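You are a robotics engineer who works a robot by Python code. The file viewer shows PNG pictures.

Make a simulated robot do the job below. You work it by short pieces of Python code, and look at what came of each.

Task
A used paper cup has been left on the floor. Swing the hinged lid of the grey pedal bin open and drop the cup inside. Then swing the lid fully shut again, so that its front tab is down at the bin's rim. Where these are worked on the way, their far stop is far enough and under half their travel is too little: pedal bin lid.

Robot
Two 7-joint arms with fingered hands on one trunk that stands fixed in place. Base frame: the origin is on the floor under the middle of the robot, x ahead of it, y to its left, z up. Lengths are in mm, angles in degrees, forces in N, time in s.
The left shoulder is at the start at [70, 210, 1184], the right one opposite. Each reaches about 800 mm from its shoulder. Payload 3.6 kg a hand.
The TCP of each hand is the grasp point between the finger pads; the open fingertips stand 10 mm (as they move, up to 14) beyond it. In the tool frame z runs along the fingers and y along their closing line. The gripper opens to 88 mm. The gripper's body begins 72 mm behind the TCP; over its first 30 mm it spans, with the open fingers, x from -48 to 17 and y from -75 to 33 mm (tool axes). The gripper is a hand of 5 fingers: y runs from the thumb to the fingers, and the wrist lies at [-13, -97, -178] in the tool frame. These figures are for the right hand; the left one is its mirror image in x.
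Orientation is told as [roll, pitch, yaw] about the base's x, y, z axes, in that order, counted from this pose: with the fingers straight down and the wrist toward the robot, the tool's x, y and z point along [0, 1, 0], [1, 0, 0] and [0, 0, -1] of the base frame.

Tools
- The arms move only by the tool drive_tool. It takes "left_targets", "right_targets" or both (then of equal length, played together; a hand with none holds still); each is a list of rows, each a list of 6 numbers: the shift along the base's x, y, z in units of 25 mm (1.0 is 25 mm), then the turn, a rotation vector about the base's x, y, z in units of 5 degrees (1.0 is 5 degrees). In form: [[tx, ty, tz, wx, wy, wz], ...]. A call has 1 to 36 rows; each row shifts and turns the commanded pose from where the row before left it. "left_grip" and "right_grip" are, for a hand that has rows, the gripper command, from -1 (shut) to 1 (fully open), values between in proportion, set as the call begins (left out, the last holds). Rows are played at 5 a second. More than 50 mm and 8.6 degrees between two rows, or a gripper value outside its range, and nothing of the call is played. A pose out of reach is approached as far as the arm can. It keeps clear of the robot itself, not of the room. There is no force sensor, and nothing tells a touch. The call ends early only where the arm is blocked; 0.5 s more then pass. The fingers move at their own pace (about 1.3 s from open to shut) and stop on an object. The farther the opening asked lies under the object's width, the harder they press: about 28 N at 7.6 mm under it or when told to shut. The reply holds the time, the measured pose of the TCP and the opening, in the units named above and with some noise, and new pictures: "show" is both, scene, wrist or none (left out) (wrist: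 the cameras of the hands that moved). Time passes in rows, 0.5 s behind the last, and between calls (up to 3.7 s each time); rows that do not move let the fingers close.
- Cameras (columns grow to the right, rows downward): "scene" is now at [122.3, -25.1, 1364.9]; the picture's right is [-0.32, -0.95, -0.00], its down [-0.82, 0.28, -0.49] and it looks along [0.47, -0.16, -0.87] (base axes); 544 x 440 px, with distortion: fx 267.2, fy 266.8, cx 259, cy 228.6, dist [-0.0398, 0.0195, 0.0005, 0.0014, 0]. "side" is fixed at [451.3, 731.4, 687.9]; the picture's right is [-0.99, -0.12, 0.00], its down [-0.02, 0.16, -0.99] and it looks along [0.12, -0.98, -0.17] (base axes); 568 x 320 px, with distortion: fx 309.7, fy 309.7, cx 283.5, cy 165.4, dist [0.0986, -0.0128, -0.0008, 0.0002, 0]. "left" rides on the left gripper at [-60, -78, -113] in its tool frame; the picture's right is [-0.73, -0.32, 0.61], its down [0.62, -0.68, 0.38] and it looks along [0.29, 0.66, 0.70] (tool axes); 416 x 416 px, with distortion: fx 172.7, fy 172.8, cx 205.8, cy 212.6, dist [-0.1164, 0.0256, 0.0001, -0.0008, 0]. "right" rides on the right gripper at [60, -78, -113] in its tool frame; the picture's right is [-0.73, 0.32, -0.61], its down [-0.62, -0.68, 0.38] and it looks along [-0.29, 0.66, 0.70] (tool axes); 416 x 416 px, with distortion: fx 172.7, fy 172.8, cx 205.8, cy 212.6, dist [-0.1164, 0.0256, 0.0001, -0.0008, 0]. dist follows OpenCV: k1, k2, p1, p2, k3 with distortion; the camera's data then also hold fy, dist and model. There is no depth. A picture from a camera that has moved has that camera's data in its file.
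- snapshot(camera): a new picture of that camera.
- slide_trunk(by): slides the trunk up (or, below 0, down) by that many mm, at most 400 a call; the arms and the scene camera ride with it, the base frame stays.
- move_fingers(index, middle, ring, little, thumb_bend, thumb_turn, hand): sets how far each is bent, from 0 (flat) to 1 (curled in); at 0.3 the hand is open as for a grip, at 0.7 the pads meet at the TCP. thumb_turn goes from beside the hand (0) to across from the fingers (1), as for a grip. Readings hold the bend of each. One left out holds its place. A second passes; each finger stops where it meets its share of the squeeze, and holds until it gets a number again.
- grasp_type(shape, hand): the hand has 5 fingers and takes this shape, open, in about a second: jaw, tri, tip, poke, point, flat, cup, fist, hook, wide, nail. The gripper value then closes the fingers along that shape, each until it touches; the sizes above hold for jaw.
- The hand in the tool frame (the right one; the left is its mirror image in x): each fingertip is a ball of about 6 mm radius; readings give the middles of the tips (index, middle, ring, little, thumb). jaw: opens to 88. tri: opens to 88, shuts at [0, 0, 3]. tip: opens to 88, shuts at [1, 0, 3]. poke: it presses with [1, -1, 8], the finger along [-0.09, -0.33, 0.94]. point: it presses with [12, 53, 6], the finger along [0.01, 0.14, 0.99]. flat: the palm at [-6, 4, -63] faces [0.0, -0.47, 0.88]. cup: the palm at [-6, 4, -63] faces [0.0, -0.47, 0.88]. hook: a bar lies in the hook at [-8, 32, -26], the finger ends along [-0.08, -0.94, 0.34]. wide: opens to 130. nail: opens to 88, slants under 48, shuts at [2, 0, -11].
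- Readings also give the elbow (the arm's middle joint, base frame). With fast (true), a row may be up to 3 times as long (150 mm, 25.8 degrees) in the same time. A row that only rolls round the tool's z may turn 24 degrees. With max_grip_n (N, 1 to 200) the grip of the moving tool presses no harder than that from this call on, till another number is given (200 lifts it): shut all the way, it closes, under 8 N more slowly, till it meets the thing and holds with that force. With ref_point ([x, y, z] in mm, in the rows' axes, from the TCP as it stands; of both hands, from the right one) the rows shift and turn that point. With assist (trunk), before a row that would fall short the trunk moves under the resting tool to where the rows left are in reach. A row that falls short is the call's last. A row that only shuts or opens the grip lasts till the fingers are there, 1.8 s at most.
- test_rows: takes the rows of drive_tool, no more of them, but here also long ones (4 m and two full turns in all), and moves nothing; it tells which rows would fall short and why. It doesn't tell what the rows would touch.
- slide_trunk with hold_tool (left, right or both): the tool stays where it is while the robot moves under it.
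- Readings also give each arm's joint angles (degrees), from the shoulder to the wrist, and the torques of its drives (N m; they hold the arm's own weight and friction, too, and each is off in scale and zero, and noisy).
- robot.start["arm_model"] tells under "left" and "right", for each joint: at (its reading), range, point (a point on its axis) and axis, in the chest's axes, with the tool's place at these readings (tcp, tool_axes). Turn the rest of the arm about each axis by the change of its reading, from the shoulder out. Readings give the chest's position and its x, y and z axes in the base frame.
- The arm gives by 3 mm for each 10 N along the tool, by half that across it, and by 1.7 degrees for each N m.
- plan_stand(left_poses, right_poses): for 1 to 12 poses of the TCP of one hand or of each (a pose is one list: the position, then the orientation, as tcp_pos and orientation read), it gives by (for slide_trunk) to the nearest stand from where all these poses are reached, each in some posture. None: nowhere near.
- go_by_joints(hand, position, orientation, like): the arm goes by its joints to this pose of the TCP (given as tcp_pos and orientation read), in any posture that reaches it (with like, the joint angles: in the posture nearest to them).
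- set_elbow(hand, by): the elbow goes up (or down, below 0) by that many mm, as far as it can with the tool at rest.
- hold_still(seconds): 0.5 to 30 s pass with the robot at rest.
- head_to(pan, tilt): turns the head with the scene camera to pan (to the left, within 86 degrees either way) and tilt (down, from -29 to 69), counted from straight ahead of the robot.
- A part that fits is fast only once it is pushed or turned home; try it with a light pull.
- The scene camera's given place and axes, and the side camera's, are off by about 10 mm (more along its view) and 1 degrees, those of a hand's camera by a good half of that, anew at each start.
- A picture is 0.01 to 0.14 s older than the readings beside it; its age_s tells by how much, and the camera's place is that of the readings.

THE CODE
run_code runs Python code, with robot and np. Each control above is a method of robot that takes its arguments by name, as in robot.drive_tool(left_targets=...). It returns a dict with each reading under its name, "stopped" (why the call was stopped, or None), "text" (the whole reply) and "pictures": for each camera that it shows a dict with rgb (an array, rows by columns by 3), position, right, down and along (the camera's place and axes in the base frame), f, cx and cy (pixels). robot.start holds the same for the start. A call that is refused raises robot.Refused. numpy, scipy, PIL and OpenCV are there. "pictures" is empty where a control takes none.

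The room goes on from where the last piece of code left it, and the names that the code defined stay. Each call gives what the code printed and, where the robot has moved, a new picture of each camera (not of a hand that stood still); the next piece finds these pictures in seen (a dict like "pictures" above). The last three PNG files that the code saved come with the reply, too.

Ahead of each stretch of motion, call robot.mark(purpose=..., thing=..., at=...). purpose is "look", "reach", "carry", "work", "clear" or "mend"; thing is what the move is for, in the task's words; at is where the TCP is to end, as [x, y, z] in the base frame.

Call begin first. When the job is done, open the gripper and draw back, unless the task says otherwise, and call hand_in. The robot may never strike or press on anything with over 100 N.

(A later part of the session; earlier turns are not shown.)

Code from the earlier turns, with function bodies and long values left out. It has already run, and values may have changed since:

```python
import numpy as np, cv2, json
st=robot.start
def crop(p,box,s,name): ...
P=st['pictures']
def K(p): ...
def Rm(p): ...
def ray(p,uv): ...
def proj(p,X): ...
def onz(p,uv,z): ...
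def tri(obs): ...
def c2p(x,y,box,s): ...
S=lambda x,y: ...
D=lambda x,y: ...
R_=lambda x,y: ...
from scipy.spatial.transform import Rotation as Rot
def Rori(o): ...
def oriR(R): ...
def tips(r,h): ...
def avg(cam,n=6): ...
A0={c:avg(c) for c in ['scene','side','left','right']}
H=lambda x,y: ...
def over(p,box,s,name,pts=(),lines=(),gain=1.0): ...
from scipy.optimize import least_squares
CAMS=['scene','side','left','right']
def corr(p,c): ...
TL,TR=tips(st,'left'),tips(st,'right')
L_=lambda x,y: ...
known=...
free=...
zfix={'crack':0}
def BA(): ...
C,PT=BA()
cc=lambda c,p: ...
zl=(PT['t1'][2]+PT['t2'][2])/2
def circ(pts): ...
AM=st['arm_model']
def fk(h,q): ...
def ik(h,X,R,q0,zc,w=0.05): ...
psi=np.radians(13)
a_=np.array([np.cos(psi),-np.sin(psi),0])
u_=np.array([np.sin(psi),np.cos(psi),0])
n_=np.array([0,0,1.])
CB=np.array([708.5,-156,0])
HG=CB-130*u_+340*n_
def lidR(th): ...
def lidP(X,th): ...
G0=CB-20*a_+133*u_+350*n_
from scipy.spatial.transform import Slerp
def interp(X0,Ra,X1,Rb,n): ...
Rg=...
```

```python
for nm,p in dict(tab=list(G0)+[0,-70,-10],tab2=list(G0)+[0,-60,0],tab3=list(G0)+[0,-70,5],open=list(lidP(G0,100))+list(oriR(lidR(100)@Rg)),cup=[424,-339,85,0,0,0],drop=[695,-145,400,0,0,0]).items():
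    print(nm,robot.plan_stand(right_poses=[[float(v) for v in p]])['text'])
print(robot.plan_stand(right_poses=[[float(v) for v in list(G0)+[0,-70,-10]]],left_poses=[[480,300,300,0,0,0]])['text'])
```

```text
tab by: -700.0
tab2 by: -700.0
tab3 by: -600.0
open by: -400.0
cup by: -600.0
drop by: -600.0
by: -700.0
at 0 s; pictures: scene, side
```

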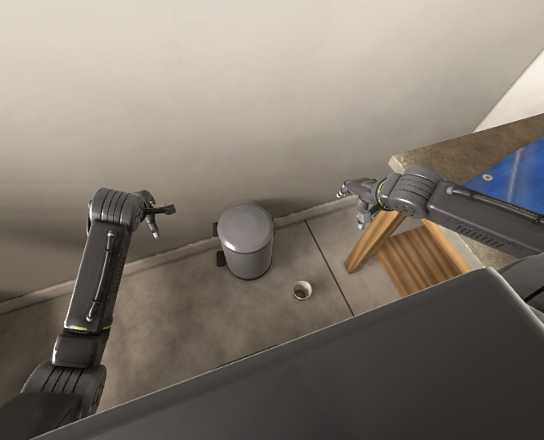

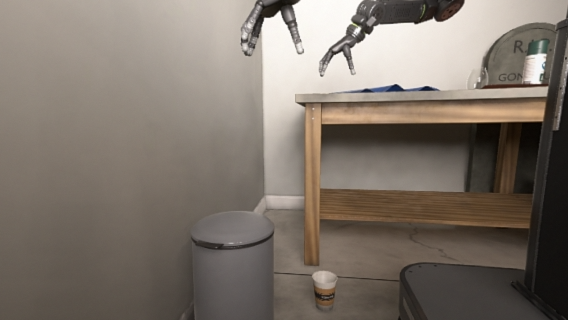

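```python
def rows_from(X0,Ra,path):
    rows=[]
    for X,R in path:
        rows.append([float(v) for v in np.r_[(X-X0)/25,np.degrees(Rot.from_matrix(R@Ra.T).as_rotvec())/5]]); X0,Ra=X,R
    return rows
def ease(n,k=0.6):
    t=np.linspace(0,1,n+1)[1:]; return (1-k)*t+k*(3*t*t-2*t**3)
def line(X0,Ra,X1,Rb,n,k=0.6):
    sl=Slerp([0,1],Rot.from_matrix([Ra,Rb])); X0=np.array(X0,float);X1=np.array(X1,float)
    return [(X0+(X1-X0)*t,sl(min(t,1)).as_matrix()) for t in ease(n,k)]
def pose(r,h): return np.array(r[h+'_tcp_pos'],float),Rori(r[h+'_orientation'])
def rowmax(rows):
    r=np.array(rows); return round(np.linalg.norm(r[:,:3],axis=1).max()*25,1),round(np.linalg.norm(r[:,3:],axis=1).max()*5,1)
BY=-660
Rg=Rori([0,-70,-8]); PRE=G0-65*a_+4*u_
XR,RR=pose(st,'right'); XL,RL=pose(st,'left')
pr=line(XR,RR,PRE-[0,0,BY],Rg,14); pl=line(XL,RL,np.array([520,235,225-BY]),Rori([0,-30,-30]),14)
rr=rows_from(XR,RR,pr); rl=rows_from(XL,RL,pl)
print(PRE,rowmax(rr),rowmax(rl))
print(robot.test_rows(right_targets=rr,left_targets=rl)['text'])
for h,pp in (('left',pl),('right',pr)):
    q=np.array(st[h+'_joint angles'])
    for X,R in pp: q,e,pts=ik(h,X,R,q,1184)
    print(h,q.round(),e,pts[3].round()+[0,0,BY],pts[5].round()+[0,0,BY])
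```

```text
[656.49683894  -3.39046151 350.        ] (np.float64(43.6), np.float64(6.5)) (np.float64(13.2), np.float64(3.9))
every row is in reach
left fingertips at the last pose, as now bent (base frame): [[554.0, 209.0, 907.0], [562.0, 220.0, 907.0], [568.0, 233.0, 910.0], [566.0, 249.0, 923.0], [482.0, 256.0, 859.0]]
right fingertips at the last pose, as now bent (base frame): [[674.0, 0.0, 1057.0], [673.0, -14.0, 1057.0], [668.0, -27.0, 1058.0], [651.0, -38.0, 1062.0], [639.0, 0.0, 964.0]]
left [  2.  52. -16. 112.  56. -27.  -6.] 0.013541677523718739 [107. 446. 329.] [377. 332. 331.]
right [ 30.  -2. -42.  82. -81. -50.  84.] 0.014975035535768448 [ 242. -181.  270.] [456.  12. 320.]
at 0 s; pictures: scene, side
```

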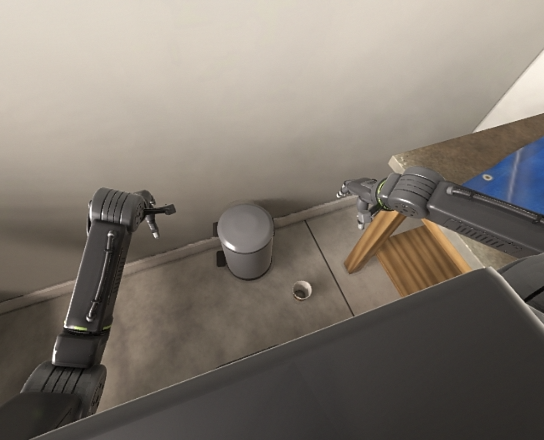

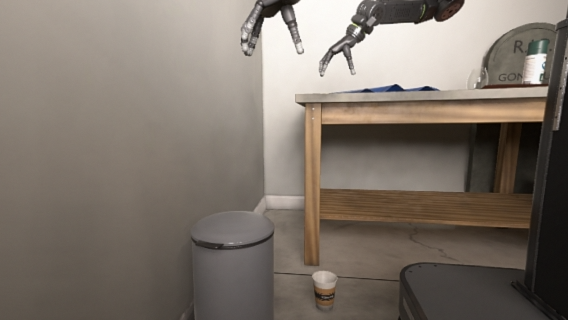

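```python
def show(r):
    for k in ['time_s','stopped','right_tcp_pos','right_orientation','right_width','right_bend','right_fingertips','right_joint angles','right_joint torques','right_elbow','left_tcp_pos','left_elbow','chest position']:
        print(k,r.get(k))
robot.mark(purpose='reach',thing='pedal bin lid',at=[float(v) for v in PRE])
r=robot.drive_tool(right_targets=rr,left_targets=rl,right_grip=-0.15)
show(r)
if r['stopped'] is None and r['right_elbow'][1]>-490:
    r=robot.slide_trunk(by=-400); show(r)
```

```text
time_s 4.0
stopped None
right_tcp_pos [655.6, -2.1, 1010.4]
right_orientation [-1.2, -69.8, -7.0]
right_width 36.8
right_bend [0.53, 0.54, 0.53, 0.54, 0.54, 1.0]
right_fingertips [[5.6, 24.9, 2.4], [-8.8, 23.8, 3.1], [-23.0, 25.1, 0.0], [-35.7, 26.5, -12.0], [-0.5, -25.3, 2.9]]
right_joint angles [33.7, 2.2, -49.0, 82.8, -74.5, -55.8, 84.6]
right_joint torques [11.86, -2.45, 2.05, 5.2, -0.54, 0.06, -0.11]
right_elbow [256.5, -200.0, 941.1]
left_tcp_pos [519.6, 235.3, 883.9]
left_elbow [106.7, 443.6, 993.1]
chest position [2.1, 2.1, 1184.4]
time_s 9.3
stopped None
right_tcp_pos [654.7, -2.6, 611.6]
right_orientation [-1.1, -69.8, -7.3]
right_width 36.8
right_bend [0.53, 0.54, 0.53, 0.54, 0.54, 1.0]
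right_fingertips [[5.6, 24.9, 2.4], [-8.8, 23.8, 3.1], [-23.0, 25.1, 0.0], [-35.7, 26.5, -12.0], [-0.5, -25.3, 2.9]]
right_joint angles [33.9, 2.3, -49.3, 82.7, -74.3, -56.0, 84.7]
right_joint torques [12.23, -3.23, 2.23, 4.98, -0.61, 0.02, -0.02]
right_elbow [257.7, -199.0, 538.1]
left_tcp_pos [519.9, 236.2, 485.5]
left_elbow [104.2, 444.4, 591.8]
chest position [2.4, 1.1, 786.2]
at 9 s; pictures: scene, right, left, side
```

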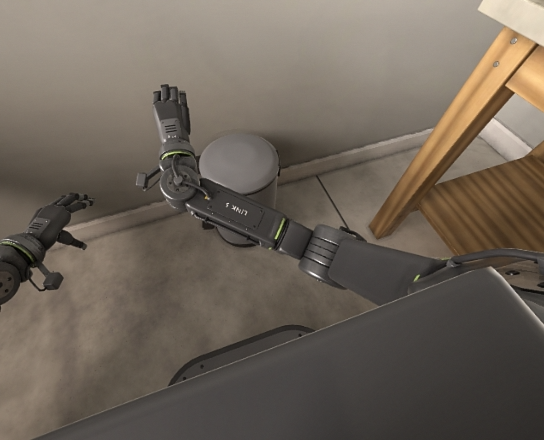

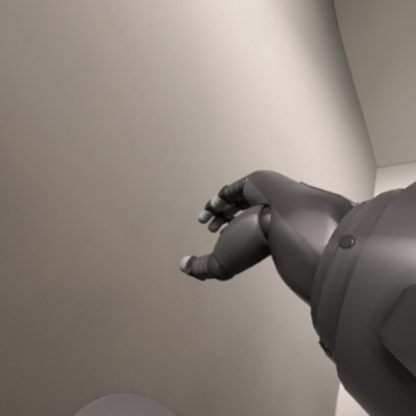

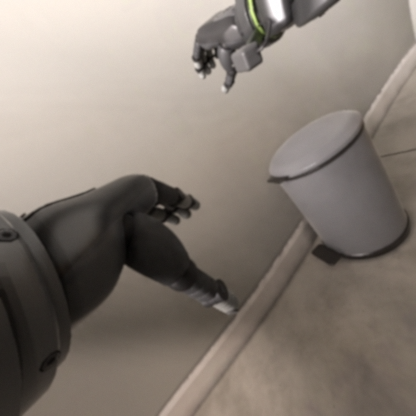

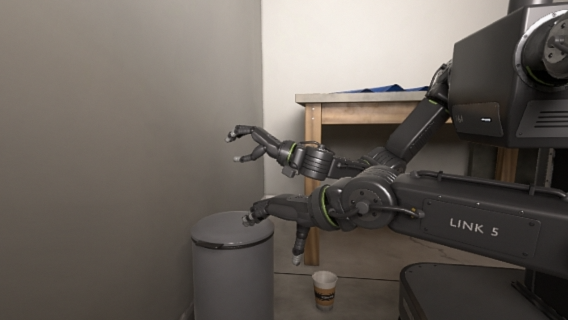

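```python
r1=r; A1={c:avg(c,4) for c in CAMS}
r=robot.slide_trunk(by=-220); show(r)
r2=r; A2={c:avg(c,5) for c in CAMS}
def ring(c,rad,z,n=72): 
    t=np.linspace(0,2*np.pi,n+1); return np.c_[c[0]+rad*np.cos(t),c[1]+rad*np.sin(t),np.full(n+1,z)]
T=list(tips(r,'right'))+[PT['t1'],PT['t2']]
over(cc('right',A2['right']),(60,180,280,416),4,'a.png',T,gain=1.3)
over(cc('left',A2['left']),(170,0,370,180),5,'b.png',T)
over(cc('side',A2['side']),(180,190,290,270),10,'c.png',T,gain=1.4)
```

```text
time_s 12.6
stopped None
right_tcp_pos [655.2, -3.2, 391.0]
right_orientation [-0.2, -70.4, -8.0]
right_width 36.8
right_bend [0.53, 0.54, 0.53, 0.54, 0.54, 1.0]
right_fingertips [[5.6, 24.9, 2.4], [-8.8, 23.8, 3.1], [-23.0, 25.1, 0.0], [-35.7, 26.5, -12.0], [-0.5, -25.3, 2.9]]
right_joint angles [33.9, 2.2, -49.2, 82.4, -75.2, -55.9, 85.7]
right_joint torques [11.71, -3.13, 2.11, 4.7, -0.67, -0.03, -0.02]
right_elbow [255.7, -197.7, 317.2]
left_tcp_pos [519.2, 235.6, 263.2]
left_elbow [105.9, 448.3, 371.6]
chest position [0.9, 0.7, 564.6]
at 13 s; pictures: scene, right, left, side, a.png, b.png, c.png
```

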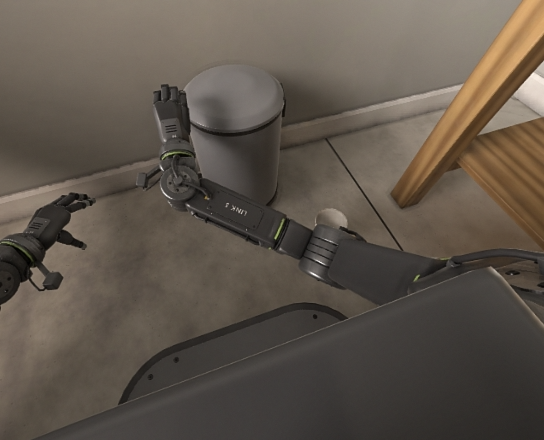

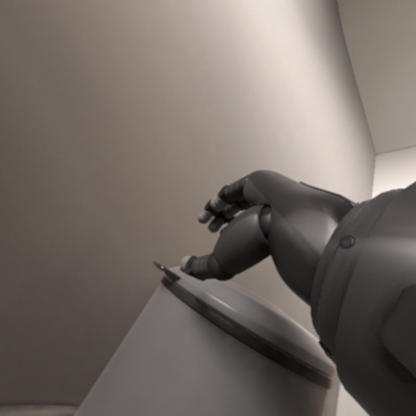

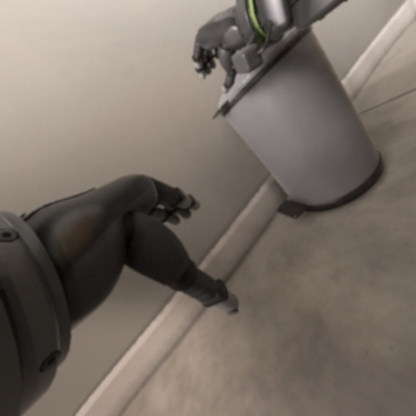

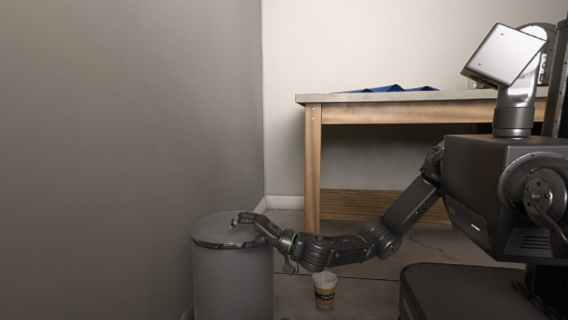

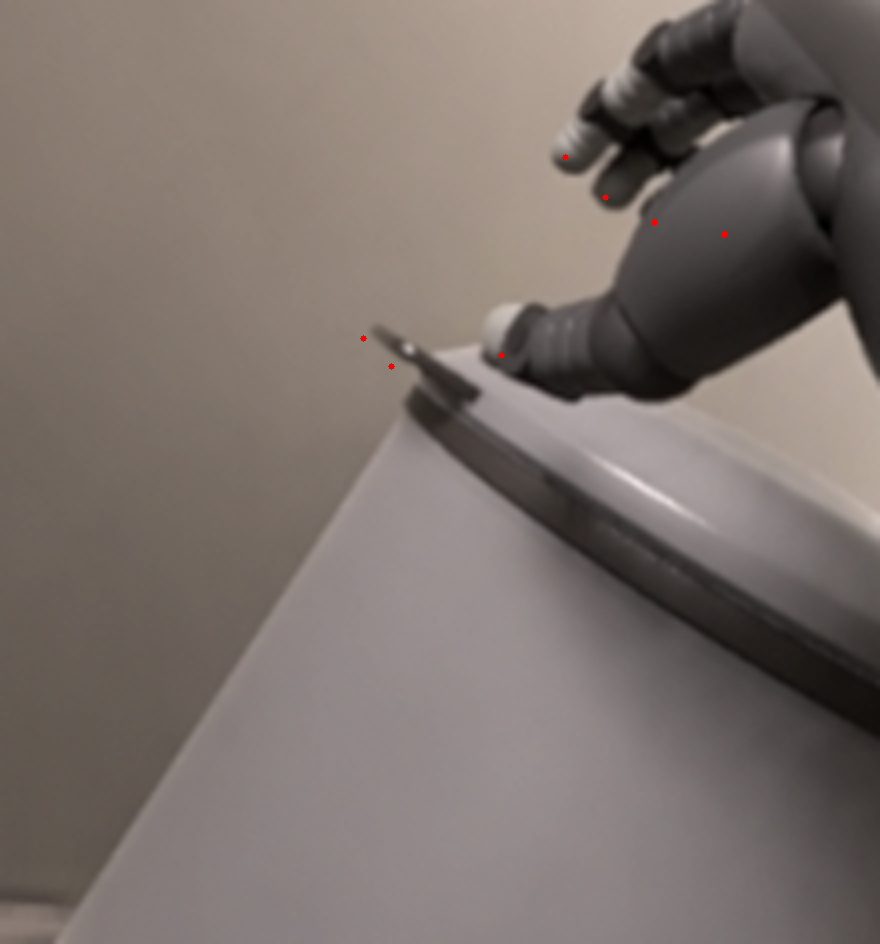

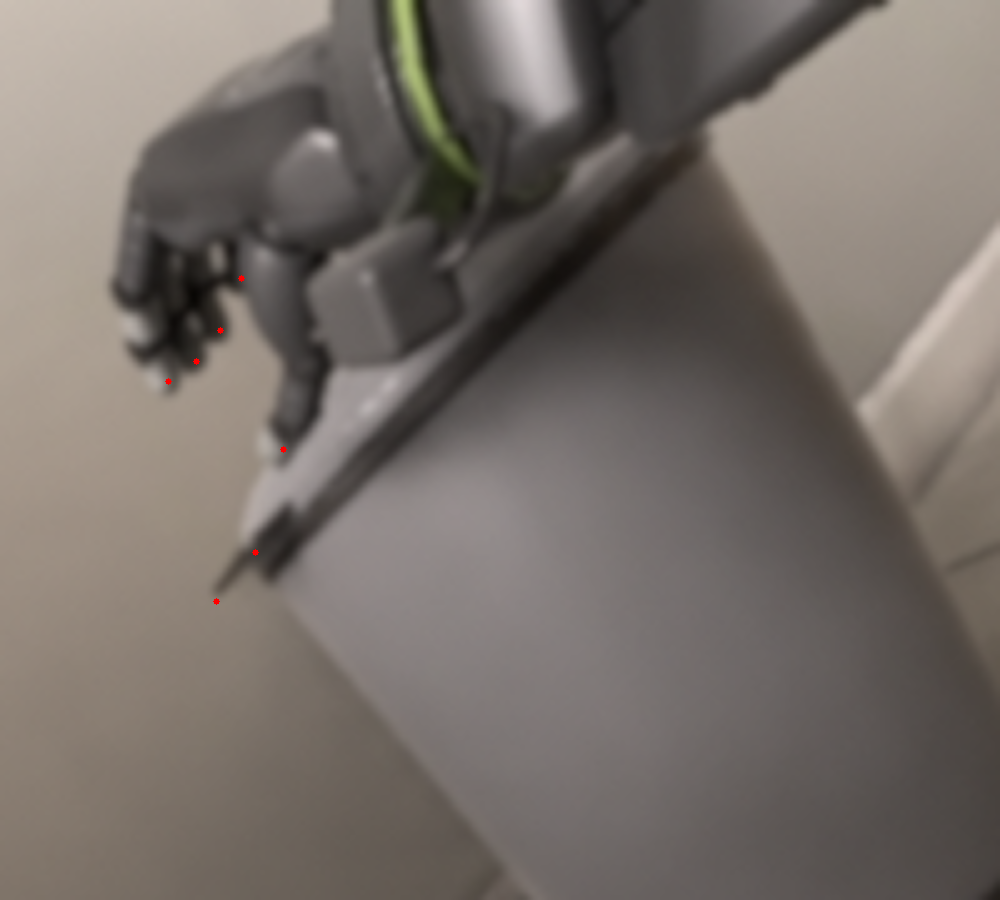

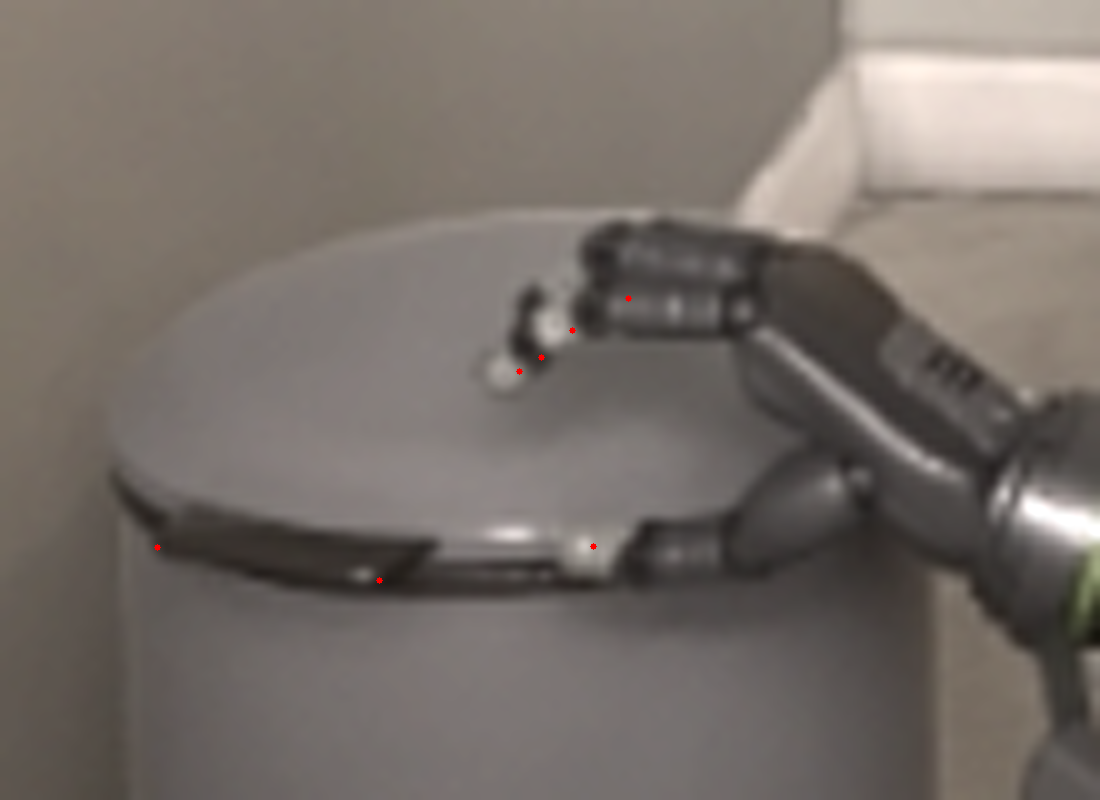

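```python
def avg(cam,n=6):
    ims=[];ps=[];rs=[]
    for i in range(n):
        r=robot.snapshot(camera=cam); p=r['pictures'][cam]; ims.append(p['rgb'].astype(float)); ps.append(p); rs.append(r)
    p=dict(p); p['rgb']=np.mean(ims,0).round().astype(np.uint8)
    for k in ('position','right','down','along'): p[k]=np.mean([q[k] for q in ps],0)
    p['sd']=np.std([q['position'] for q in ps],0)
    if 'right_tcp_pos' in r: p['tips']=np.mean([tips(x,'right') for x in rs],0)
    return p
A2={c:avg(c,6) for c in CAMS}
print([A2[c]['sd'] for c in CAMS],A2['right'].get('tips'),tips(r2,'right'))
over(A2['right'],(140,240,220,310),12,'a.png',gain=1.4)
over(A2['scene'],(140,55,300,225),6,'b.png',gain=1.3)
over(A1['left'],(255,100,375,200),8,'c.png',gain=1.2)
```

```text
[array([0., 0., 0.]), array([0., 0., 0.]), array([0., 0., 0.]), array([0., 0., 0.])] None [[666.50681119   0.85747138 413.64559442]
 [664.74311158 -13.43855273 412.39137816]
 [660.26203432 -27.1373152  414.67257379]
 [647.72947719 -38.15841172 420.03171953]
 [649.42840912  -2.90398888 366.19372829]]
at 13 s; pictures: a.png, b.png, c.png
```

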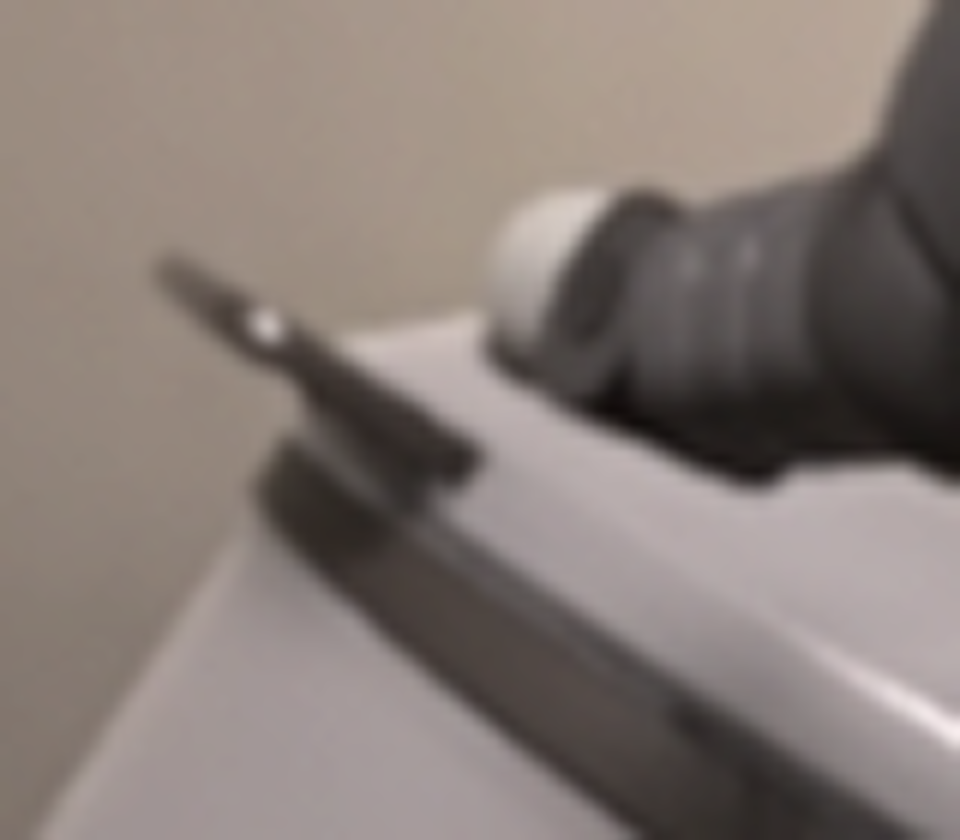

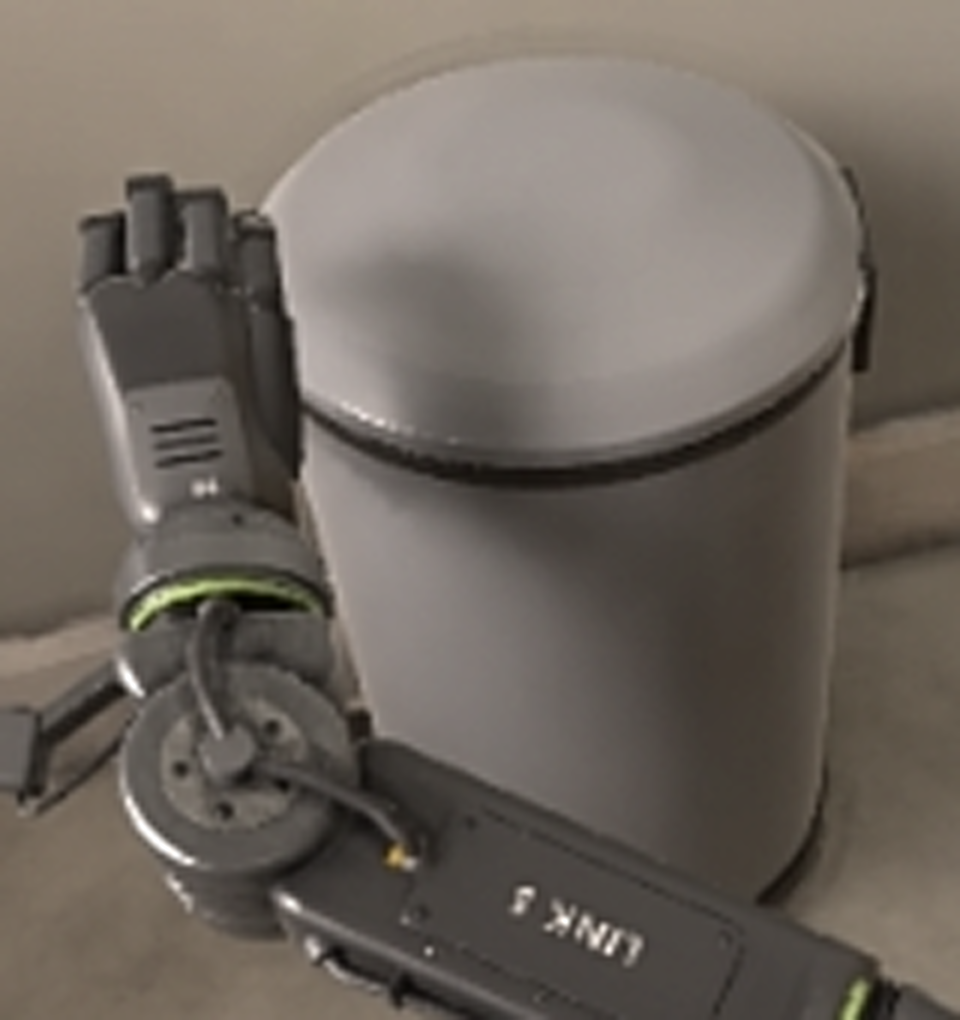

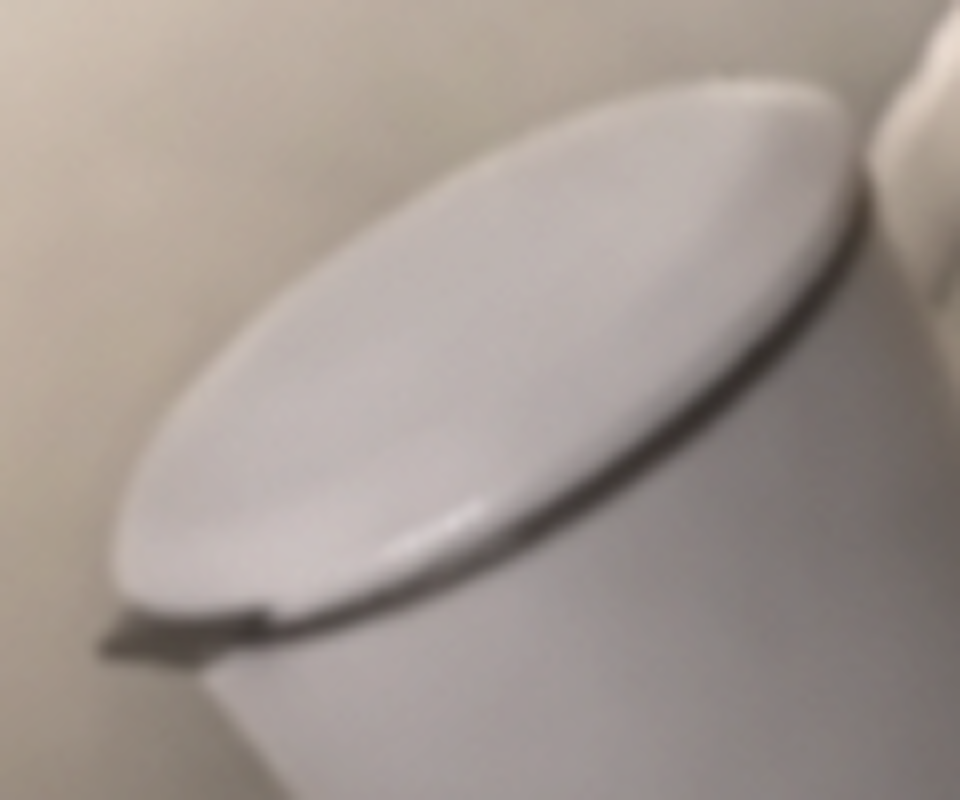

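```python
T2=tips(r2,'right'); T1=tips(r1,'right')
Z=lambda x,y:c2p(x,y,(140,240),12)
known+= [('side',A2['side'],c2p(502,373,(180,190),10),T2[0],.6),('side',A2['side'],c2p(582,553,(180,190),10),T2[4],.7),
 ('left',A2['left'],c2p(160,378,(170,0),5),T2[0],.8),('left',A2['left'],c2p(274,447,(170,0),5),T2[4],.8),
 ('right',A2['right'],c2p(571,155,(60,180),4),T2[0],1),('right',A2['right'],c2p(612,190,(60,180),4),T2[1],1),('right',A2['right'],Z(555,285),T2[4],2)]
free['t1']+=[('right',A2['right'],Z(262,335)),('left',A2['left'],c2p(247,548,(170,0),5)),('left',A1['left'],c2p(185,660,(255,100),8))]
free['t2']+=[('right',A2['right'],Z(160,265)),('left',A2['left'],c2p(217,592,(170,0),5)),('left',A1['left'],c2p(98,655,(255,100),8))]
free['t1b']=[('right',A2['right'],Z(478,465)),('side',A2['side'],c2p(437,542,(180,190),10)),('left',A1['left'],c2p(275,612,(255,100),8)),('left',A2['left'],c2p(290,505,(170,0),5))]
free['h1']+=[('scene',A2['scene'],c2p(873,272,(140,55),6))]
free['crack']+=[('scene',A2['scene'],(325.5,138)),('scene',A1['scene'],(316.5,176))]
C,PT=BA()
for n in ['t1','t2']:
    print(n,[np.round(proj(cc(c,p),PT[n])[0]-uv,1) for c,p,uv in free[n]])
zl=(PT['t1'][2]+PT['t2'][2])/2-2
print(circ([onz(cc('scene',P['scene']),S(*q),zl) for q in [(138,390),(175,500),(270,570),(365,587),(470,562),(555,490),(590,380),(540,255),(365,190),(200,255)]]))
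print(circ([onz(cc('left',P['left']),L_(*q),zl) for q in [(147,450),(220,605),(350,695),(510,720),(700,675),(850,560),(900,430),(800,215),(560,135),(300,215)]]))
print(circ([onz(cc('right',P['right']),R_(*q),zl) for q in [(150,260),(185,360),(280,440),(400,467),(540,400),(568,310),(490,180),(320,118),(200,150)]]))
print(circ([onz(cc('scene',A2['scene']),c2p(*q,(140,55),6),zl) for q in [(310,395),(420,445),(540,462),(700,438),(800,375),(860,290),(855,205)]]))
d=PT['t2']-PT['t1']; print(np.degrees(np.arctan2(d[1],d[0])),np.linalg.norm(d))
```

```text
scene [ 1.97 -0.3   1.09 -0.28  0.12 -0.78]
side [ 3.18 -7.44 -2.19 -0.18 -0.32 -0.2 ]
left [-0.39 -0.77  0.3   0.32  0.02 -0.78]
right [ 3.97  2.53 -7.03  0.45 -0.33  0.03]
cup [ 420.9 -336.9  110.5] [2.4 3.  3.5]
t1 [706.5 -10.8 354.3] [1.9 1.2 1. ]
t2 [770.2 -25.1 354.5] [1.8 1.4 1.1]
h1 [ 631.3 -262.3  364.2] [5.6 2.9 5.7]
crack [ 832.5 -550.7    0.2] [3.8 3.2 1. ]
table [ 548.2 -599.9  777. ] [2.5 4.  2.9]
t1b [695.8 -31.7 354.7] [2.2 1.7 1. ]
res max 5.27 rms 1.07
t1 [array([ 0.2, -0.2]), array([-1.1, -0.3]), array([-0.2, -0.2]), array([ 0.2, -0.2]), array([-0.3, -0.2]), array([ 0.4, -0.8]), array([3.2, 0.6])]
t2 [array([-0.3,  0.3]), array([ 0.2, -0. ]), array([-0.1,  0.2]), array([-0.2, -0.4]), array([0.5, 0.3]), array([-0.9,  0.3]), array([-0.1,  0.4])]
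(array([ 704.4, -156.2]), np.float64(125.2), array([-0.8, -0.8,  0.1,  1.1,  1. , -0.6, -1.7,  0.7,  0.5,  0.4]))
(array([ 703.8, -156.4]), np.float64(126.2), array([ 1.1, -2.2,  0.8,  1.2,  0.5,  0. , -1.9, -0.6,  2.7, -1.8]))
(array([ 708.1, -154. ]), np.float64(126.9), array([-1.3, -0.4,  1.2,  0.8, -2.3,  1.1,  0.5, -0.9,  1.2]))
(array([ 702.1, -157.2]), np.float64(122.8), array([ 0. , -0.9,  0.4,  2. , -1.6, -1. ,  1. ]))
-12.675937607243394 65.22020750372285
at 13 s; pictures: none, as the robot has not moved
```

```python
psi=np.radians(13); a_=np.array([np.cos(psi),-np.sin(psi),0]); u_=np.array([np.sin(psi),np.cos(psi),0])
CB=np.array([705.5,-156.5,0])
lc=lambda X:np.array([(np.array(X)-CB)@a_,(np.array(X)-CB)@u_,X[2]]).round(1)
lw=lambda a,u,z:CB+a*a_+u*u_+z*n_
print(lc(PT['t1']),lc(PT['t2']),lc(PT['t1b']))
for z in (345,352,360):
    print(z,[lc(onz(cc(c,p),uv,z)) for c,p,uv in free['h1']],lc(onz(cc('scene',A2['scene']),c2p(850,168,(140,55),6),z)),lc(onz(cc('right',P['right']),R_(545,405),z)))
rings=[ring(CB,125,351),ring(CB,123,340),ring(CB,112,364),ring(CB,90,372),ring(CB,50,379)]
over(cc('right',A2['right']),(130,240,350,416),5,'a.png',lines=rings,gain=1.4)
hb=[np.array([lw(-50,-131,352),lw(50,-131,352),lw(50,-131,320),lw(-50,-131,320),lw(-50,-131,352)])]
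over(cc('scene',A2['scene']),(170,55,300,155),8,'b.png',lines=rings[:2]+hb,gain=1.3)
over(cc('left',A1['left']),(255,100,375,200),8,'c.png',lines=rings,gain=1.2)
```

```text
[-31.8 142.2 354.3] [ 33.4 142.6 354.5] [-37.6 119.5 354.7]
345 [array([ -52.3, -121.7,  345. ]), array([ -50.4, -122.1,  345. ]), array([ -37.1, -126.6,  345. ]), array([ -19.1, -126.4,  345. ])] [  53.6 -128.1  345. ] [  43.2 -119.6  345. ]
352 [array([ -56.1, -120.9,  352. ]), array([ -53.9, -123.3,  352. ]), array([ -40.1, -123.3,  352. ]), array([ -29.2, -124.3,  352. ])] [  42.1 -125.9  352. ] [  38.5 -120.8  352. ]
360 [array([ -60.4, -120. ,  360. ]), array([ -58. , -124.6,  360. ]), array([ -43.5, -119.5,  360. ]), array([ -40.8, -121.8,  360. ])] [  29.1 -123.4  360. ] [  33.2 -122.1  360. ]
at 13 s; pictures: a.png, b.png, c.png
```

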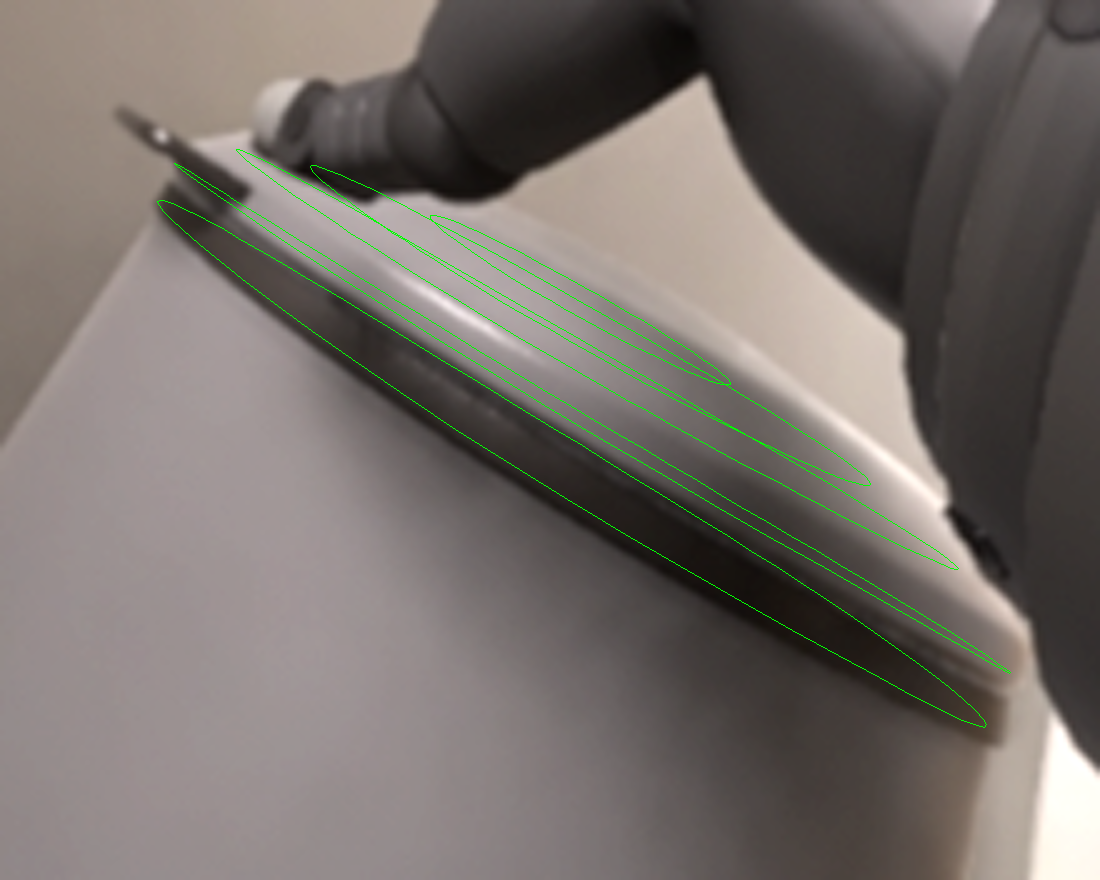

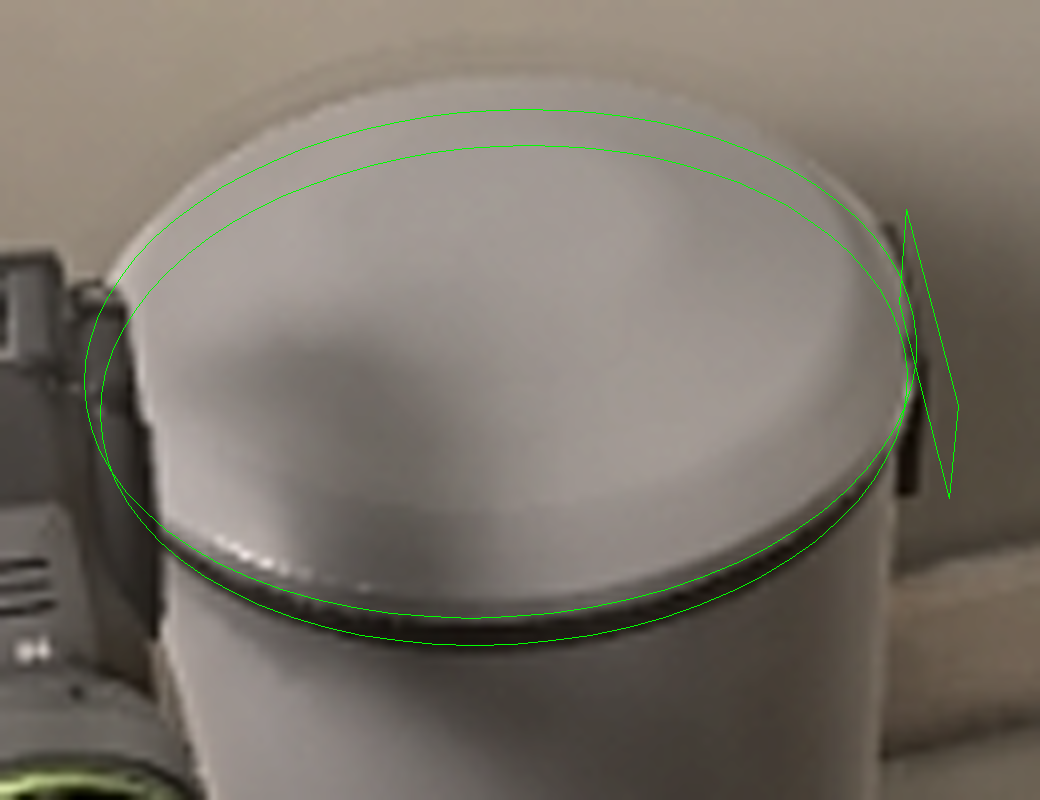

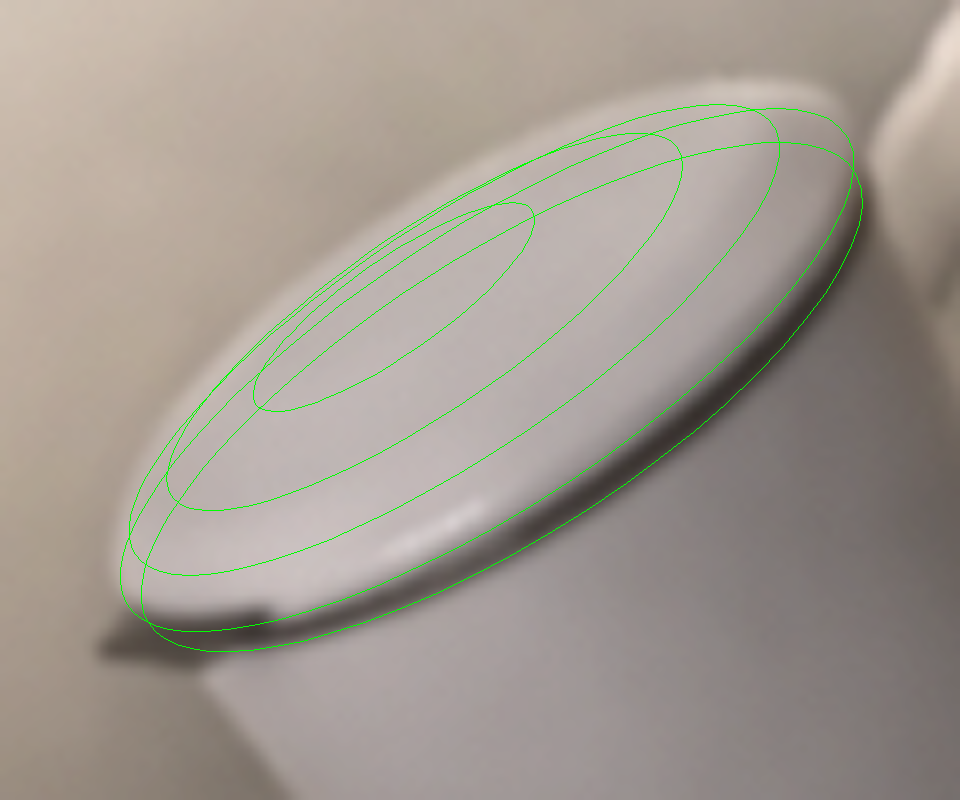

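```python
from scipy.interpolate import CubicSpline
def spline(pts,Rs,n,k=0.6):
    pts=np.array(pts,float); d=np.r_[0,np.cumsum(np.linalg.norm(np.diff(pts,axis=0),axis=1))]; d/=d[-1]
    cs=CubicSpline(d,pts,bc_type='natural'); sl=Slerp(d,Rot.from_matrix(Rs))
    return [(cs(t),sl(min(t,1)).as_matrix()) for t in ease(n,k)]
G0=lw(-21,134.5,355)
Xc,Rc=np.array([655.3,-2.8,391.0]),Rori([-0.6,-70.1,-7.6])
path=spline([Xc,lw(-60,137,362),lw(-42,135.5,356),G0],[Rc,Rg,Rg,Rg],8)
rows=rows_from(Xc,Rc,path); print([lc(X) for X,_ in path],rowmax(rows))
t=robot.test_rows(right_targets=rows); print(t['text'])
if 'every row is in reach' in t['text']:
    robot.mark(purpose='reach',thing='pedal bin lid',at=[float(v) for v in G0])
    r=robot.drive_tool(right_targets=rows,right_grip=0.05); show(r); print(lc(r['right_tcp_pos']),[lc(x) for x in tips(r,'right')])
    r3=r; A3={c:avg(c,4) for c in CAMS}
    tab=np.array([lw(-35,120,354.5),lw(-35,142.5,354.5),lw(35,142.5,354.5),lw(35,120,354.5)])
    over(cc('right',A3['right']),(130,170,290,330),6,'a.png',tips(r,'right'),[tab],gain=1.4)
    over(cc('left',A3['left']),(180,50,280,150),9,'b.png',tips(r,'right'),[tab],gain=1.2)
    over(cc('side',A3['side']),(180,200,290,280),10,'c.png',tips(r,'right'),[tab],gain=1.4)
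```

```text
[array([-80.4, 138.3, 385.7]), array([-75.4, 138.1, 377.6]), array([-68.3, 137.6, 368.7]), array([-58.8, 136.9, 361.3]), array([-47.2, 135.9, 357. ]), array([-36. , 135.1, 355.3]), array([-26.9, 134.7, 355. ]), array([-21. , 134.5, 355. ])] (np.float64(12.4), np.float64(0.1))
every row is in reach
right fingertips at the last pose, as now bent (base frame): [[727.0, -17.0, 378.0], [725.0, -31.0, 377.0], [720.0, -44.0, 379.0], [709.0, -56.0, 384.0], [709.0, -19.0, 331.0]]
time_s 15.4
stopped None
right_tcp_pos [714.5, -20.2, 356.1]
right_orientation [-0.2, -69.8, -7.9]
right_width 45.5
right_bend [0.49, 0.49, 0.49, 0.49, 0.5, 1.0]
right_fingertips [[5.4, 28.9, 3.1], [-9.3, 28.4, 3.2], [-22.9, 29.4, 0.2], [-36.1, 31.2, -10.1], [0.3, -30.5, 3.6]]
right_joint angles [41.5, -0.1, -49.6, 61.2, -80.7, -51.7, 102.6]
right_joint torques [14.78, -2.35, 1.95, 4.61, -0.65, -0.12, -0.08]
right_elbow [286.2, -187.1, 350.6]
left_tcp_pos [520.1, 235.0, 264.4]
left_elbow [105.9, 448.3, 371.6]
chest position [1.0, 0.7, 564.6]
[-21.9 134.8 356.1] [array([ -9.5, 141.3, 382.1]), array([ -8.3, 126.7, 381.7]), array([ -9.6, 112.9, 383.7]), array([-17.5,  99. , 388.9]), array([-29. , 134.5, 326.2])]
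at 15 s; pictures: scene, right, side, a.png, b.png, c.png
```

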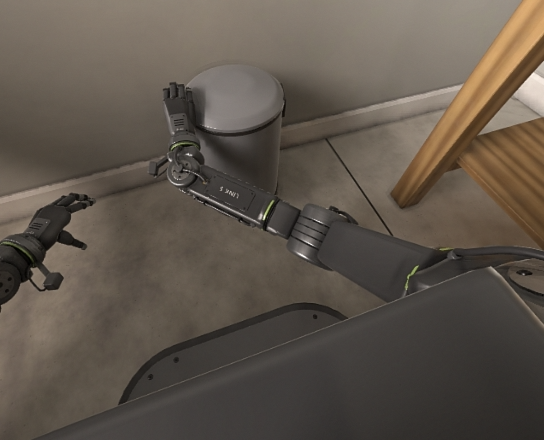

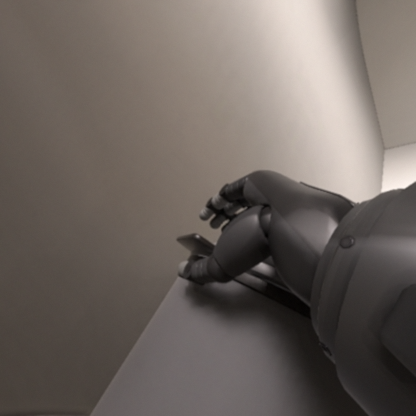

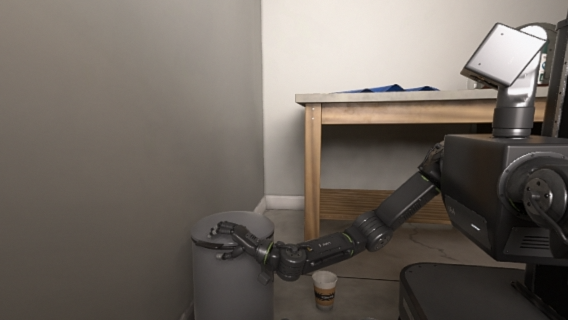

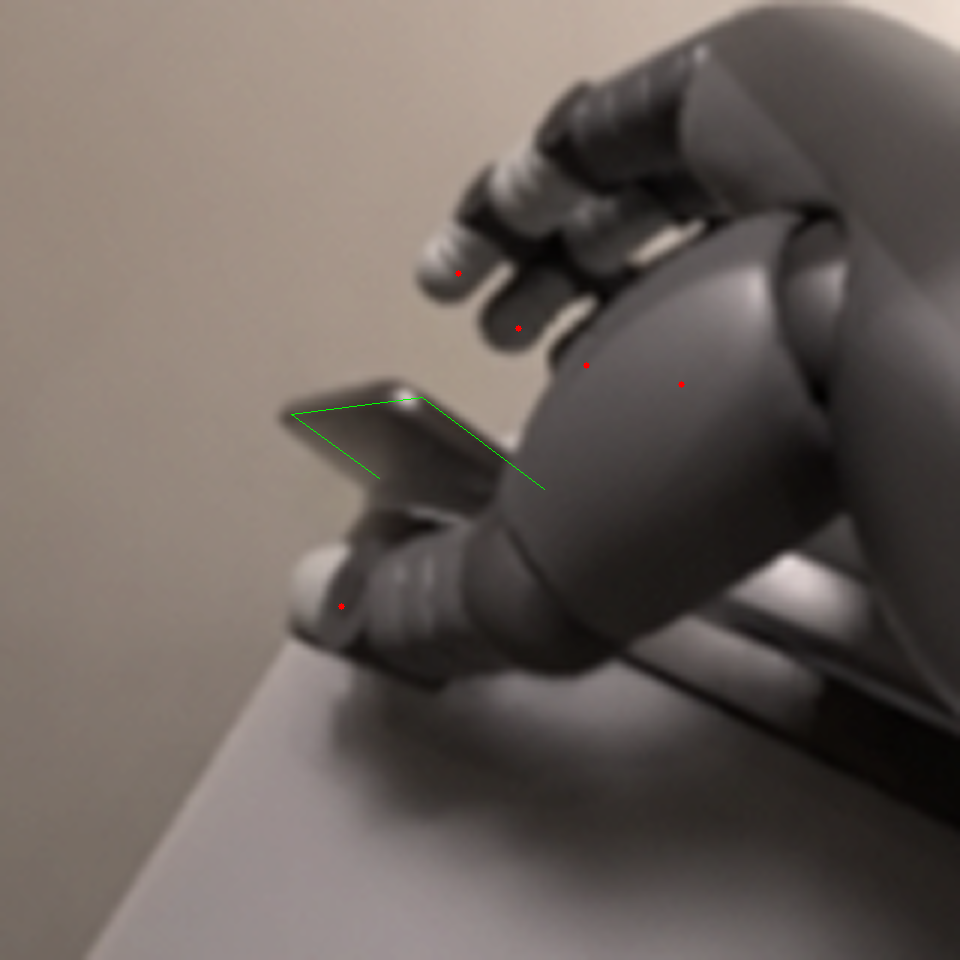

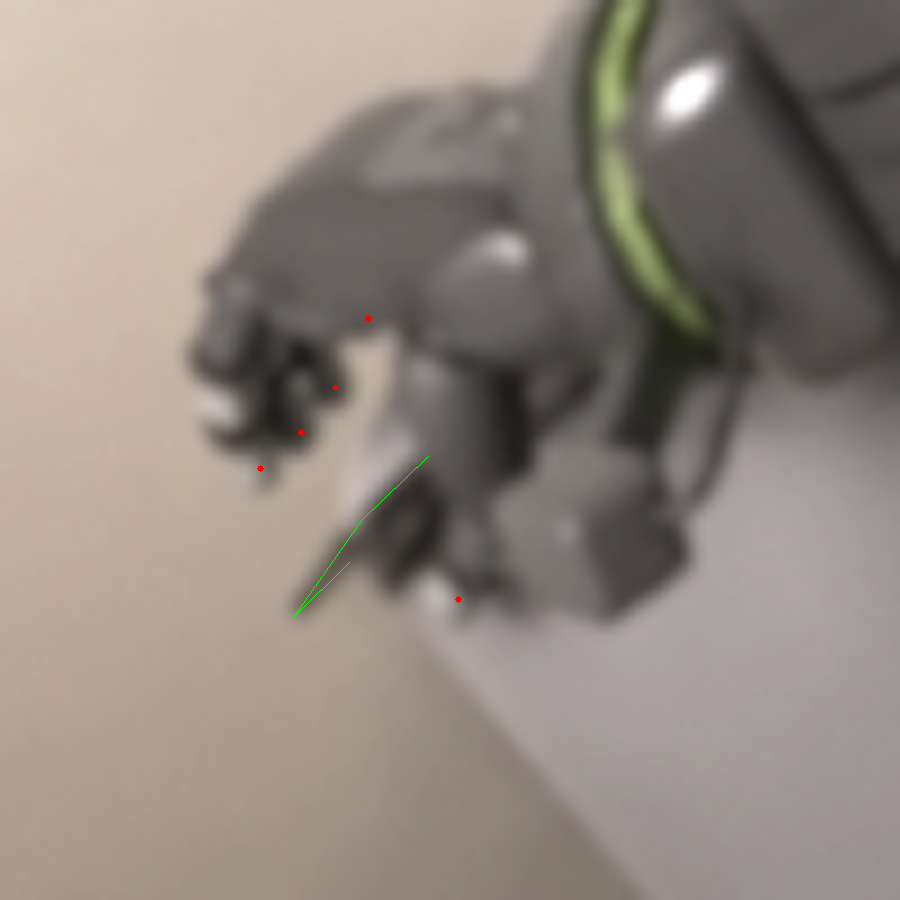

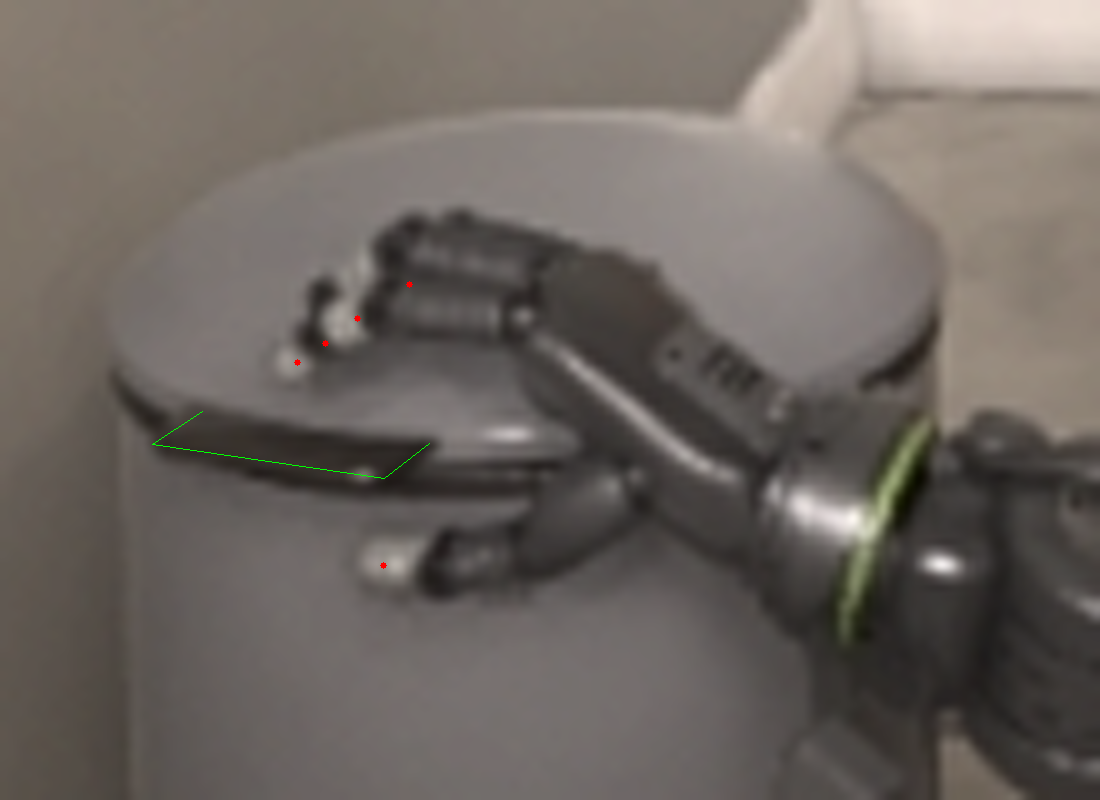

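```python
d=(3*a_-1*n_)/25
robot.mark(purpose='reach',thing='pedal bin lid',at=[float(v) for v in G0+25*d])
r=robot.drive_tool(right_targets=[[float(d[0]),float(d[1]),float(d[2]),0,0,0]]+[[0]*6]*6,right_grip=-1,max_grip_n=5); show(r); print(lc(r['right_tcp_pos']),[lc(x) for x in tips(r,'right')])
r4=r; A4={c:avg(c,4) for c in CAMS}
over(cc('right',A4['right']),(130,170,290,330),6,'a.png',tips(r,'right'),[tab],gain=1.4)
over(cc('left',A4['left']),(180,50,280,150),9,'b.png',tips(r,'right'),[tab],gain=1.2)
over(cc('side',A4['side']),(180,200,290,280),10,'c.png',tips(r,'right'),[tab],gain=1.4)
```

```text
time_s 17.3
stopped None
right_tcp_pos [717.1, -19.5, 354.6]
right_orientation [-0.3, -69.9, -7.8]
right_width 2.8
right_bend [0.67, 0.68, 0.59, 0.57, 0.68, 1.0]
right_fingertips [[5.2, 8.8, 3.6], [-8.8, 8.2, 3.9], [-23.2, 17.9, 1.0], [-36.0, 21.7, -9.6], [0.1, -8.8, 3.2]]
right_joint angles [42.0, -0.3, -49.7, 60.1, -81.1, -51.6, 103.5]
right_joint torques [13.15, -1.83, 2.23, 3.57, -0.24, -0.2, -0.02]
right_elbow [289.8, -185.9, 346.1]
left_tcp_pos [520.0, 235.0, 264.4]
left_elbow [105.9, 448.3, 371.6]
chest position [0.8, 0.7, 564.6]
[-19.5 136.1 354.6] [array([-13.6, 141.8, 361.6]), array([-12.3, 127.9, 361. ]), array([-10.5, 113.6, 371.1]), array([-18. , 100.1, 378.3]), array([-19.5, 136.2, 345.2])]
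at 17 s; pictures: scene, right, side, a.png, b.png, c.png
```

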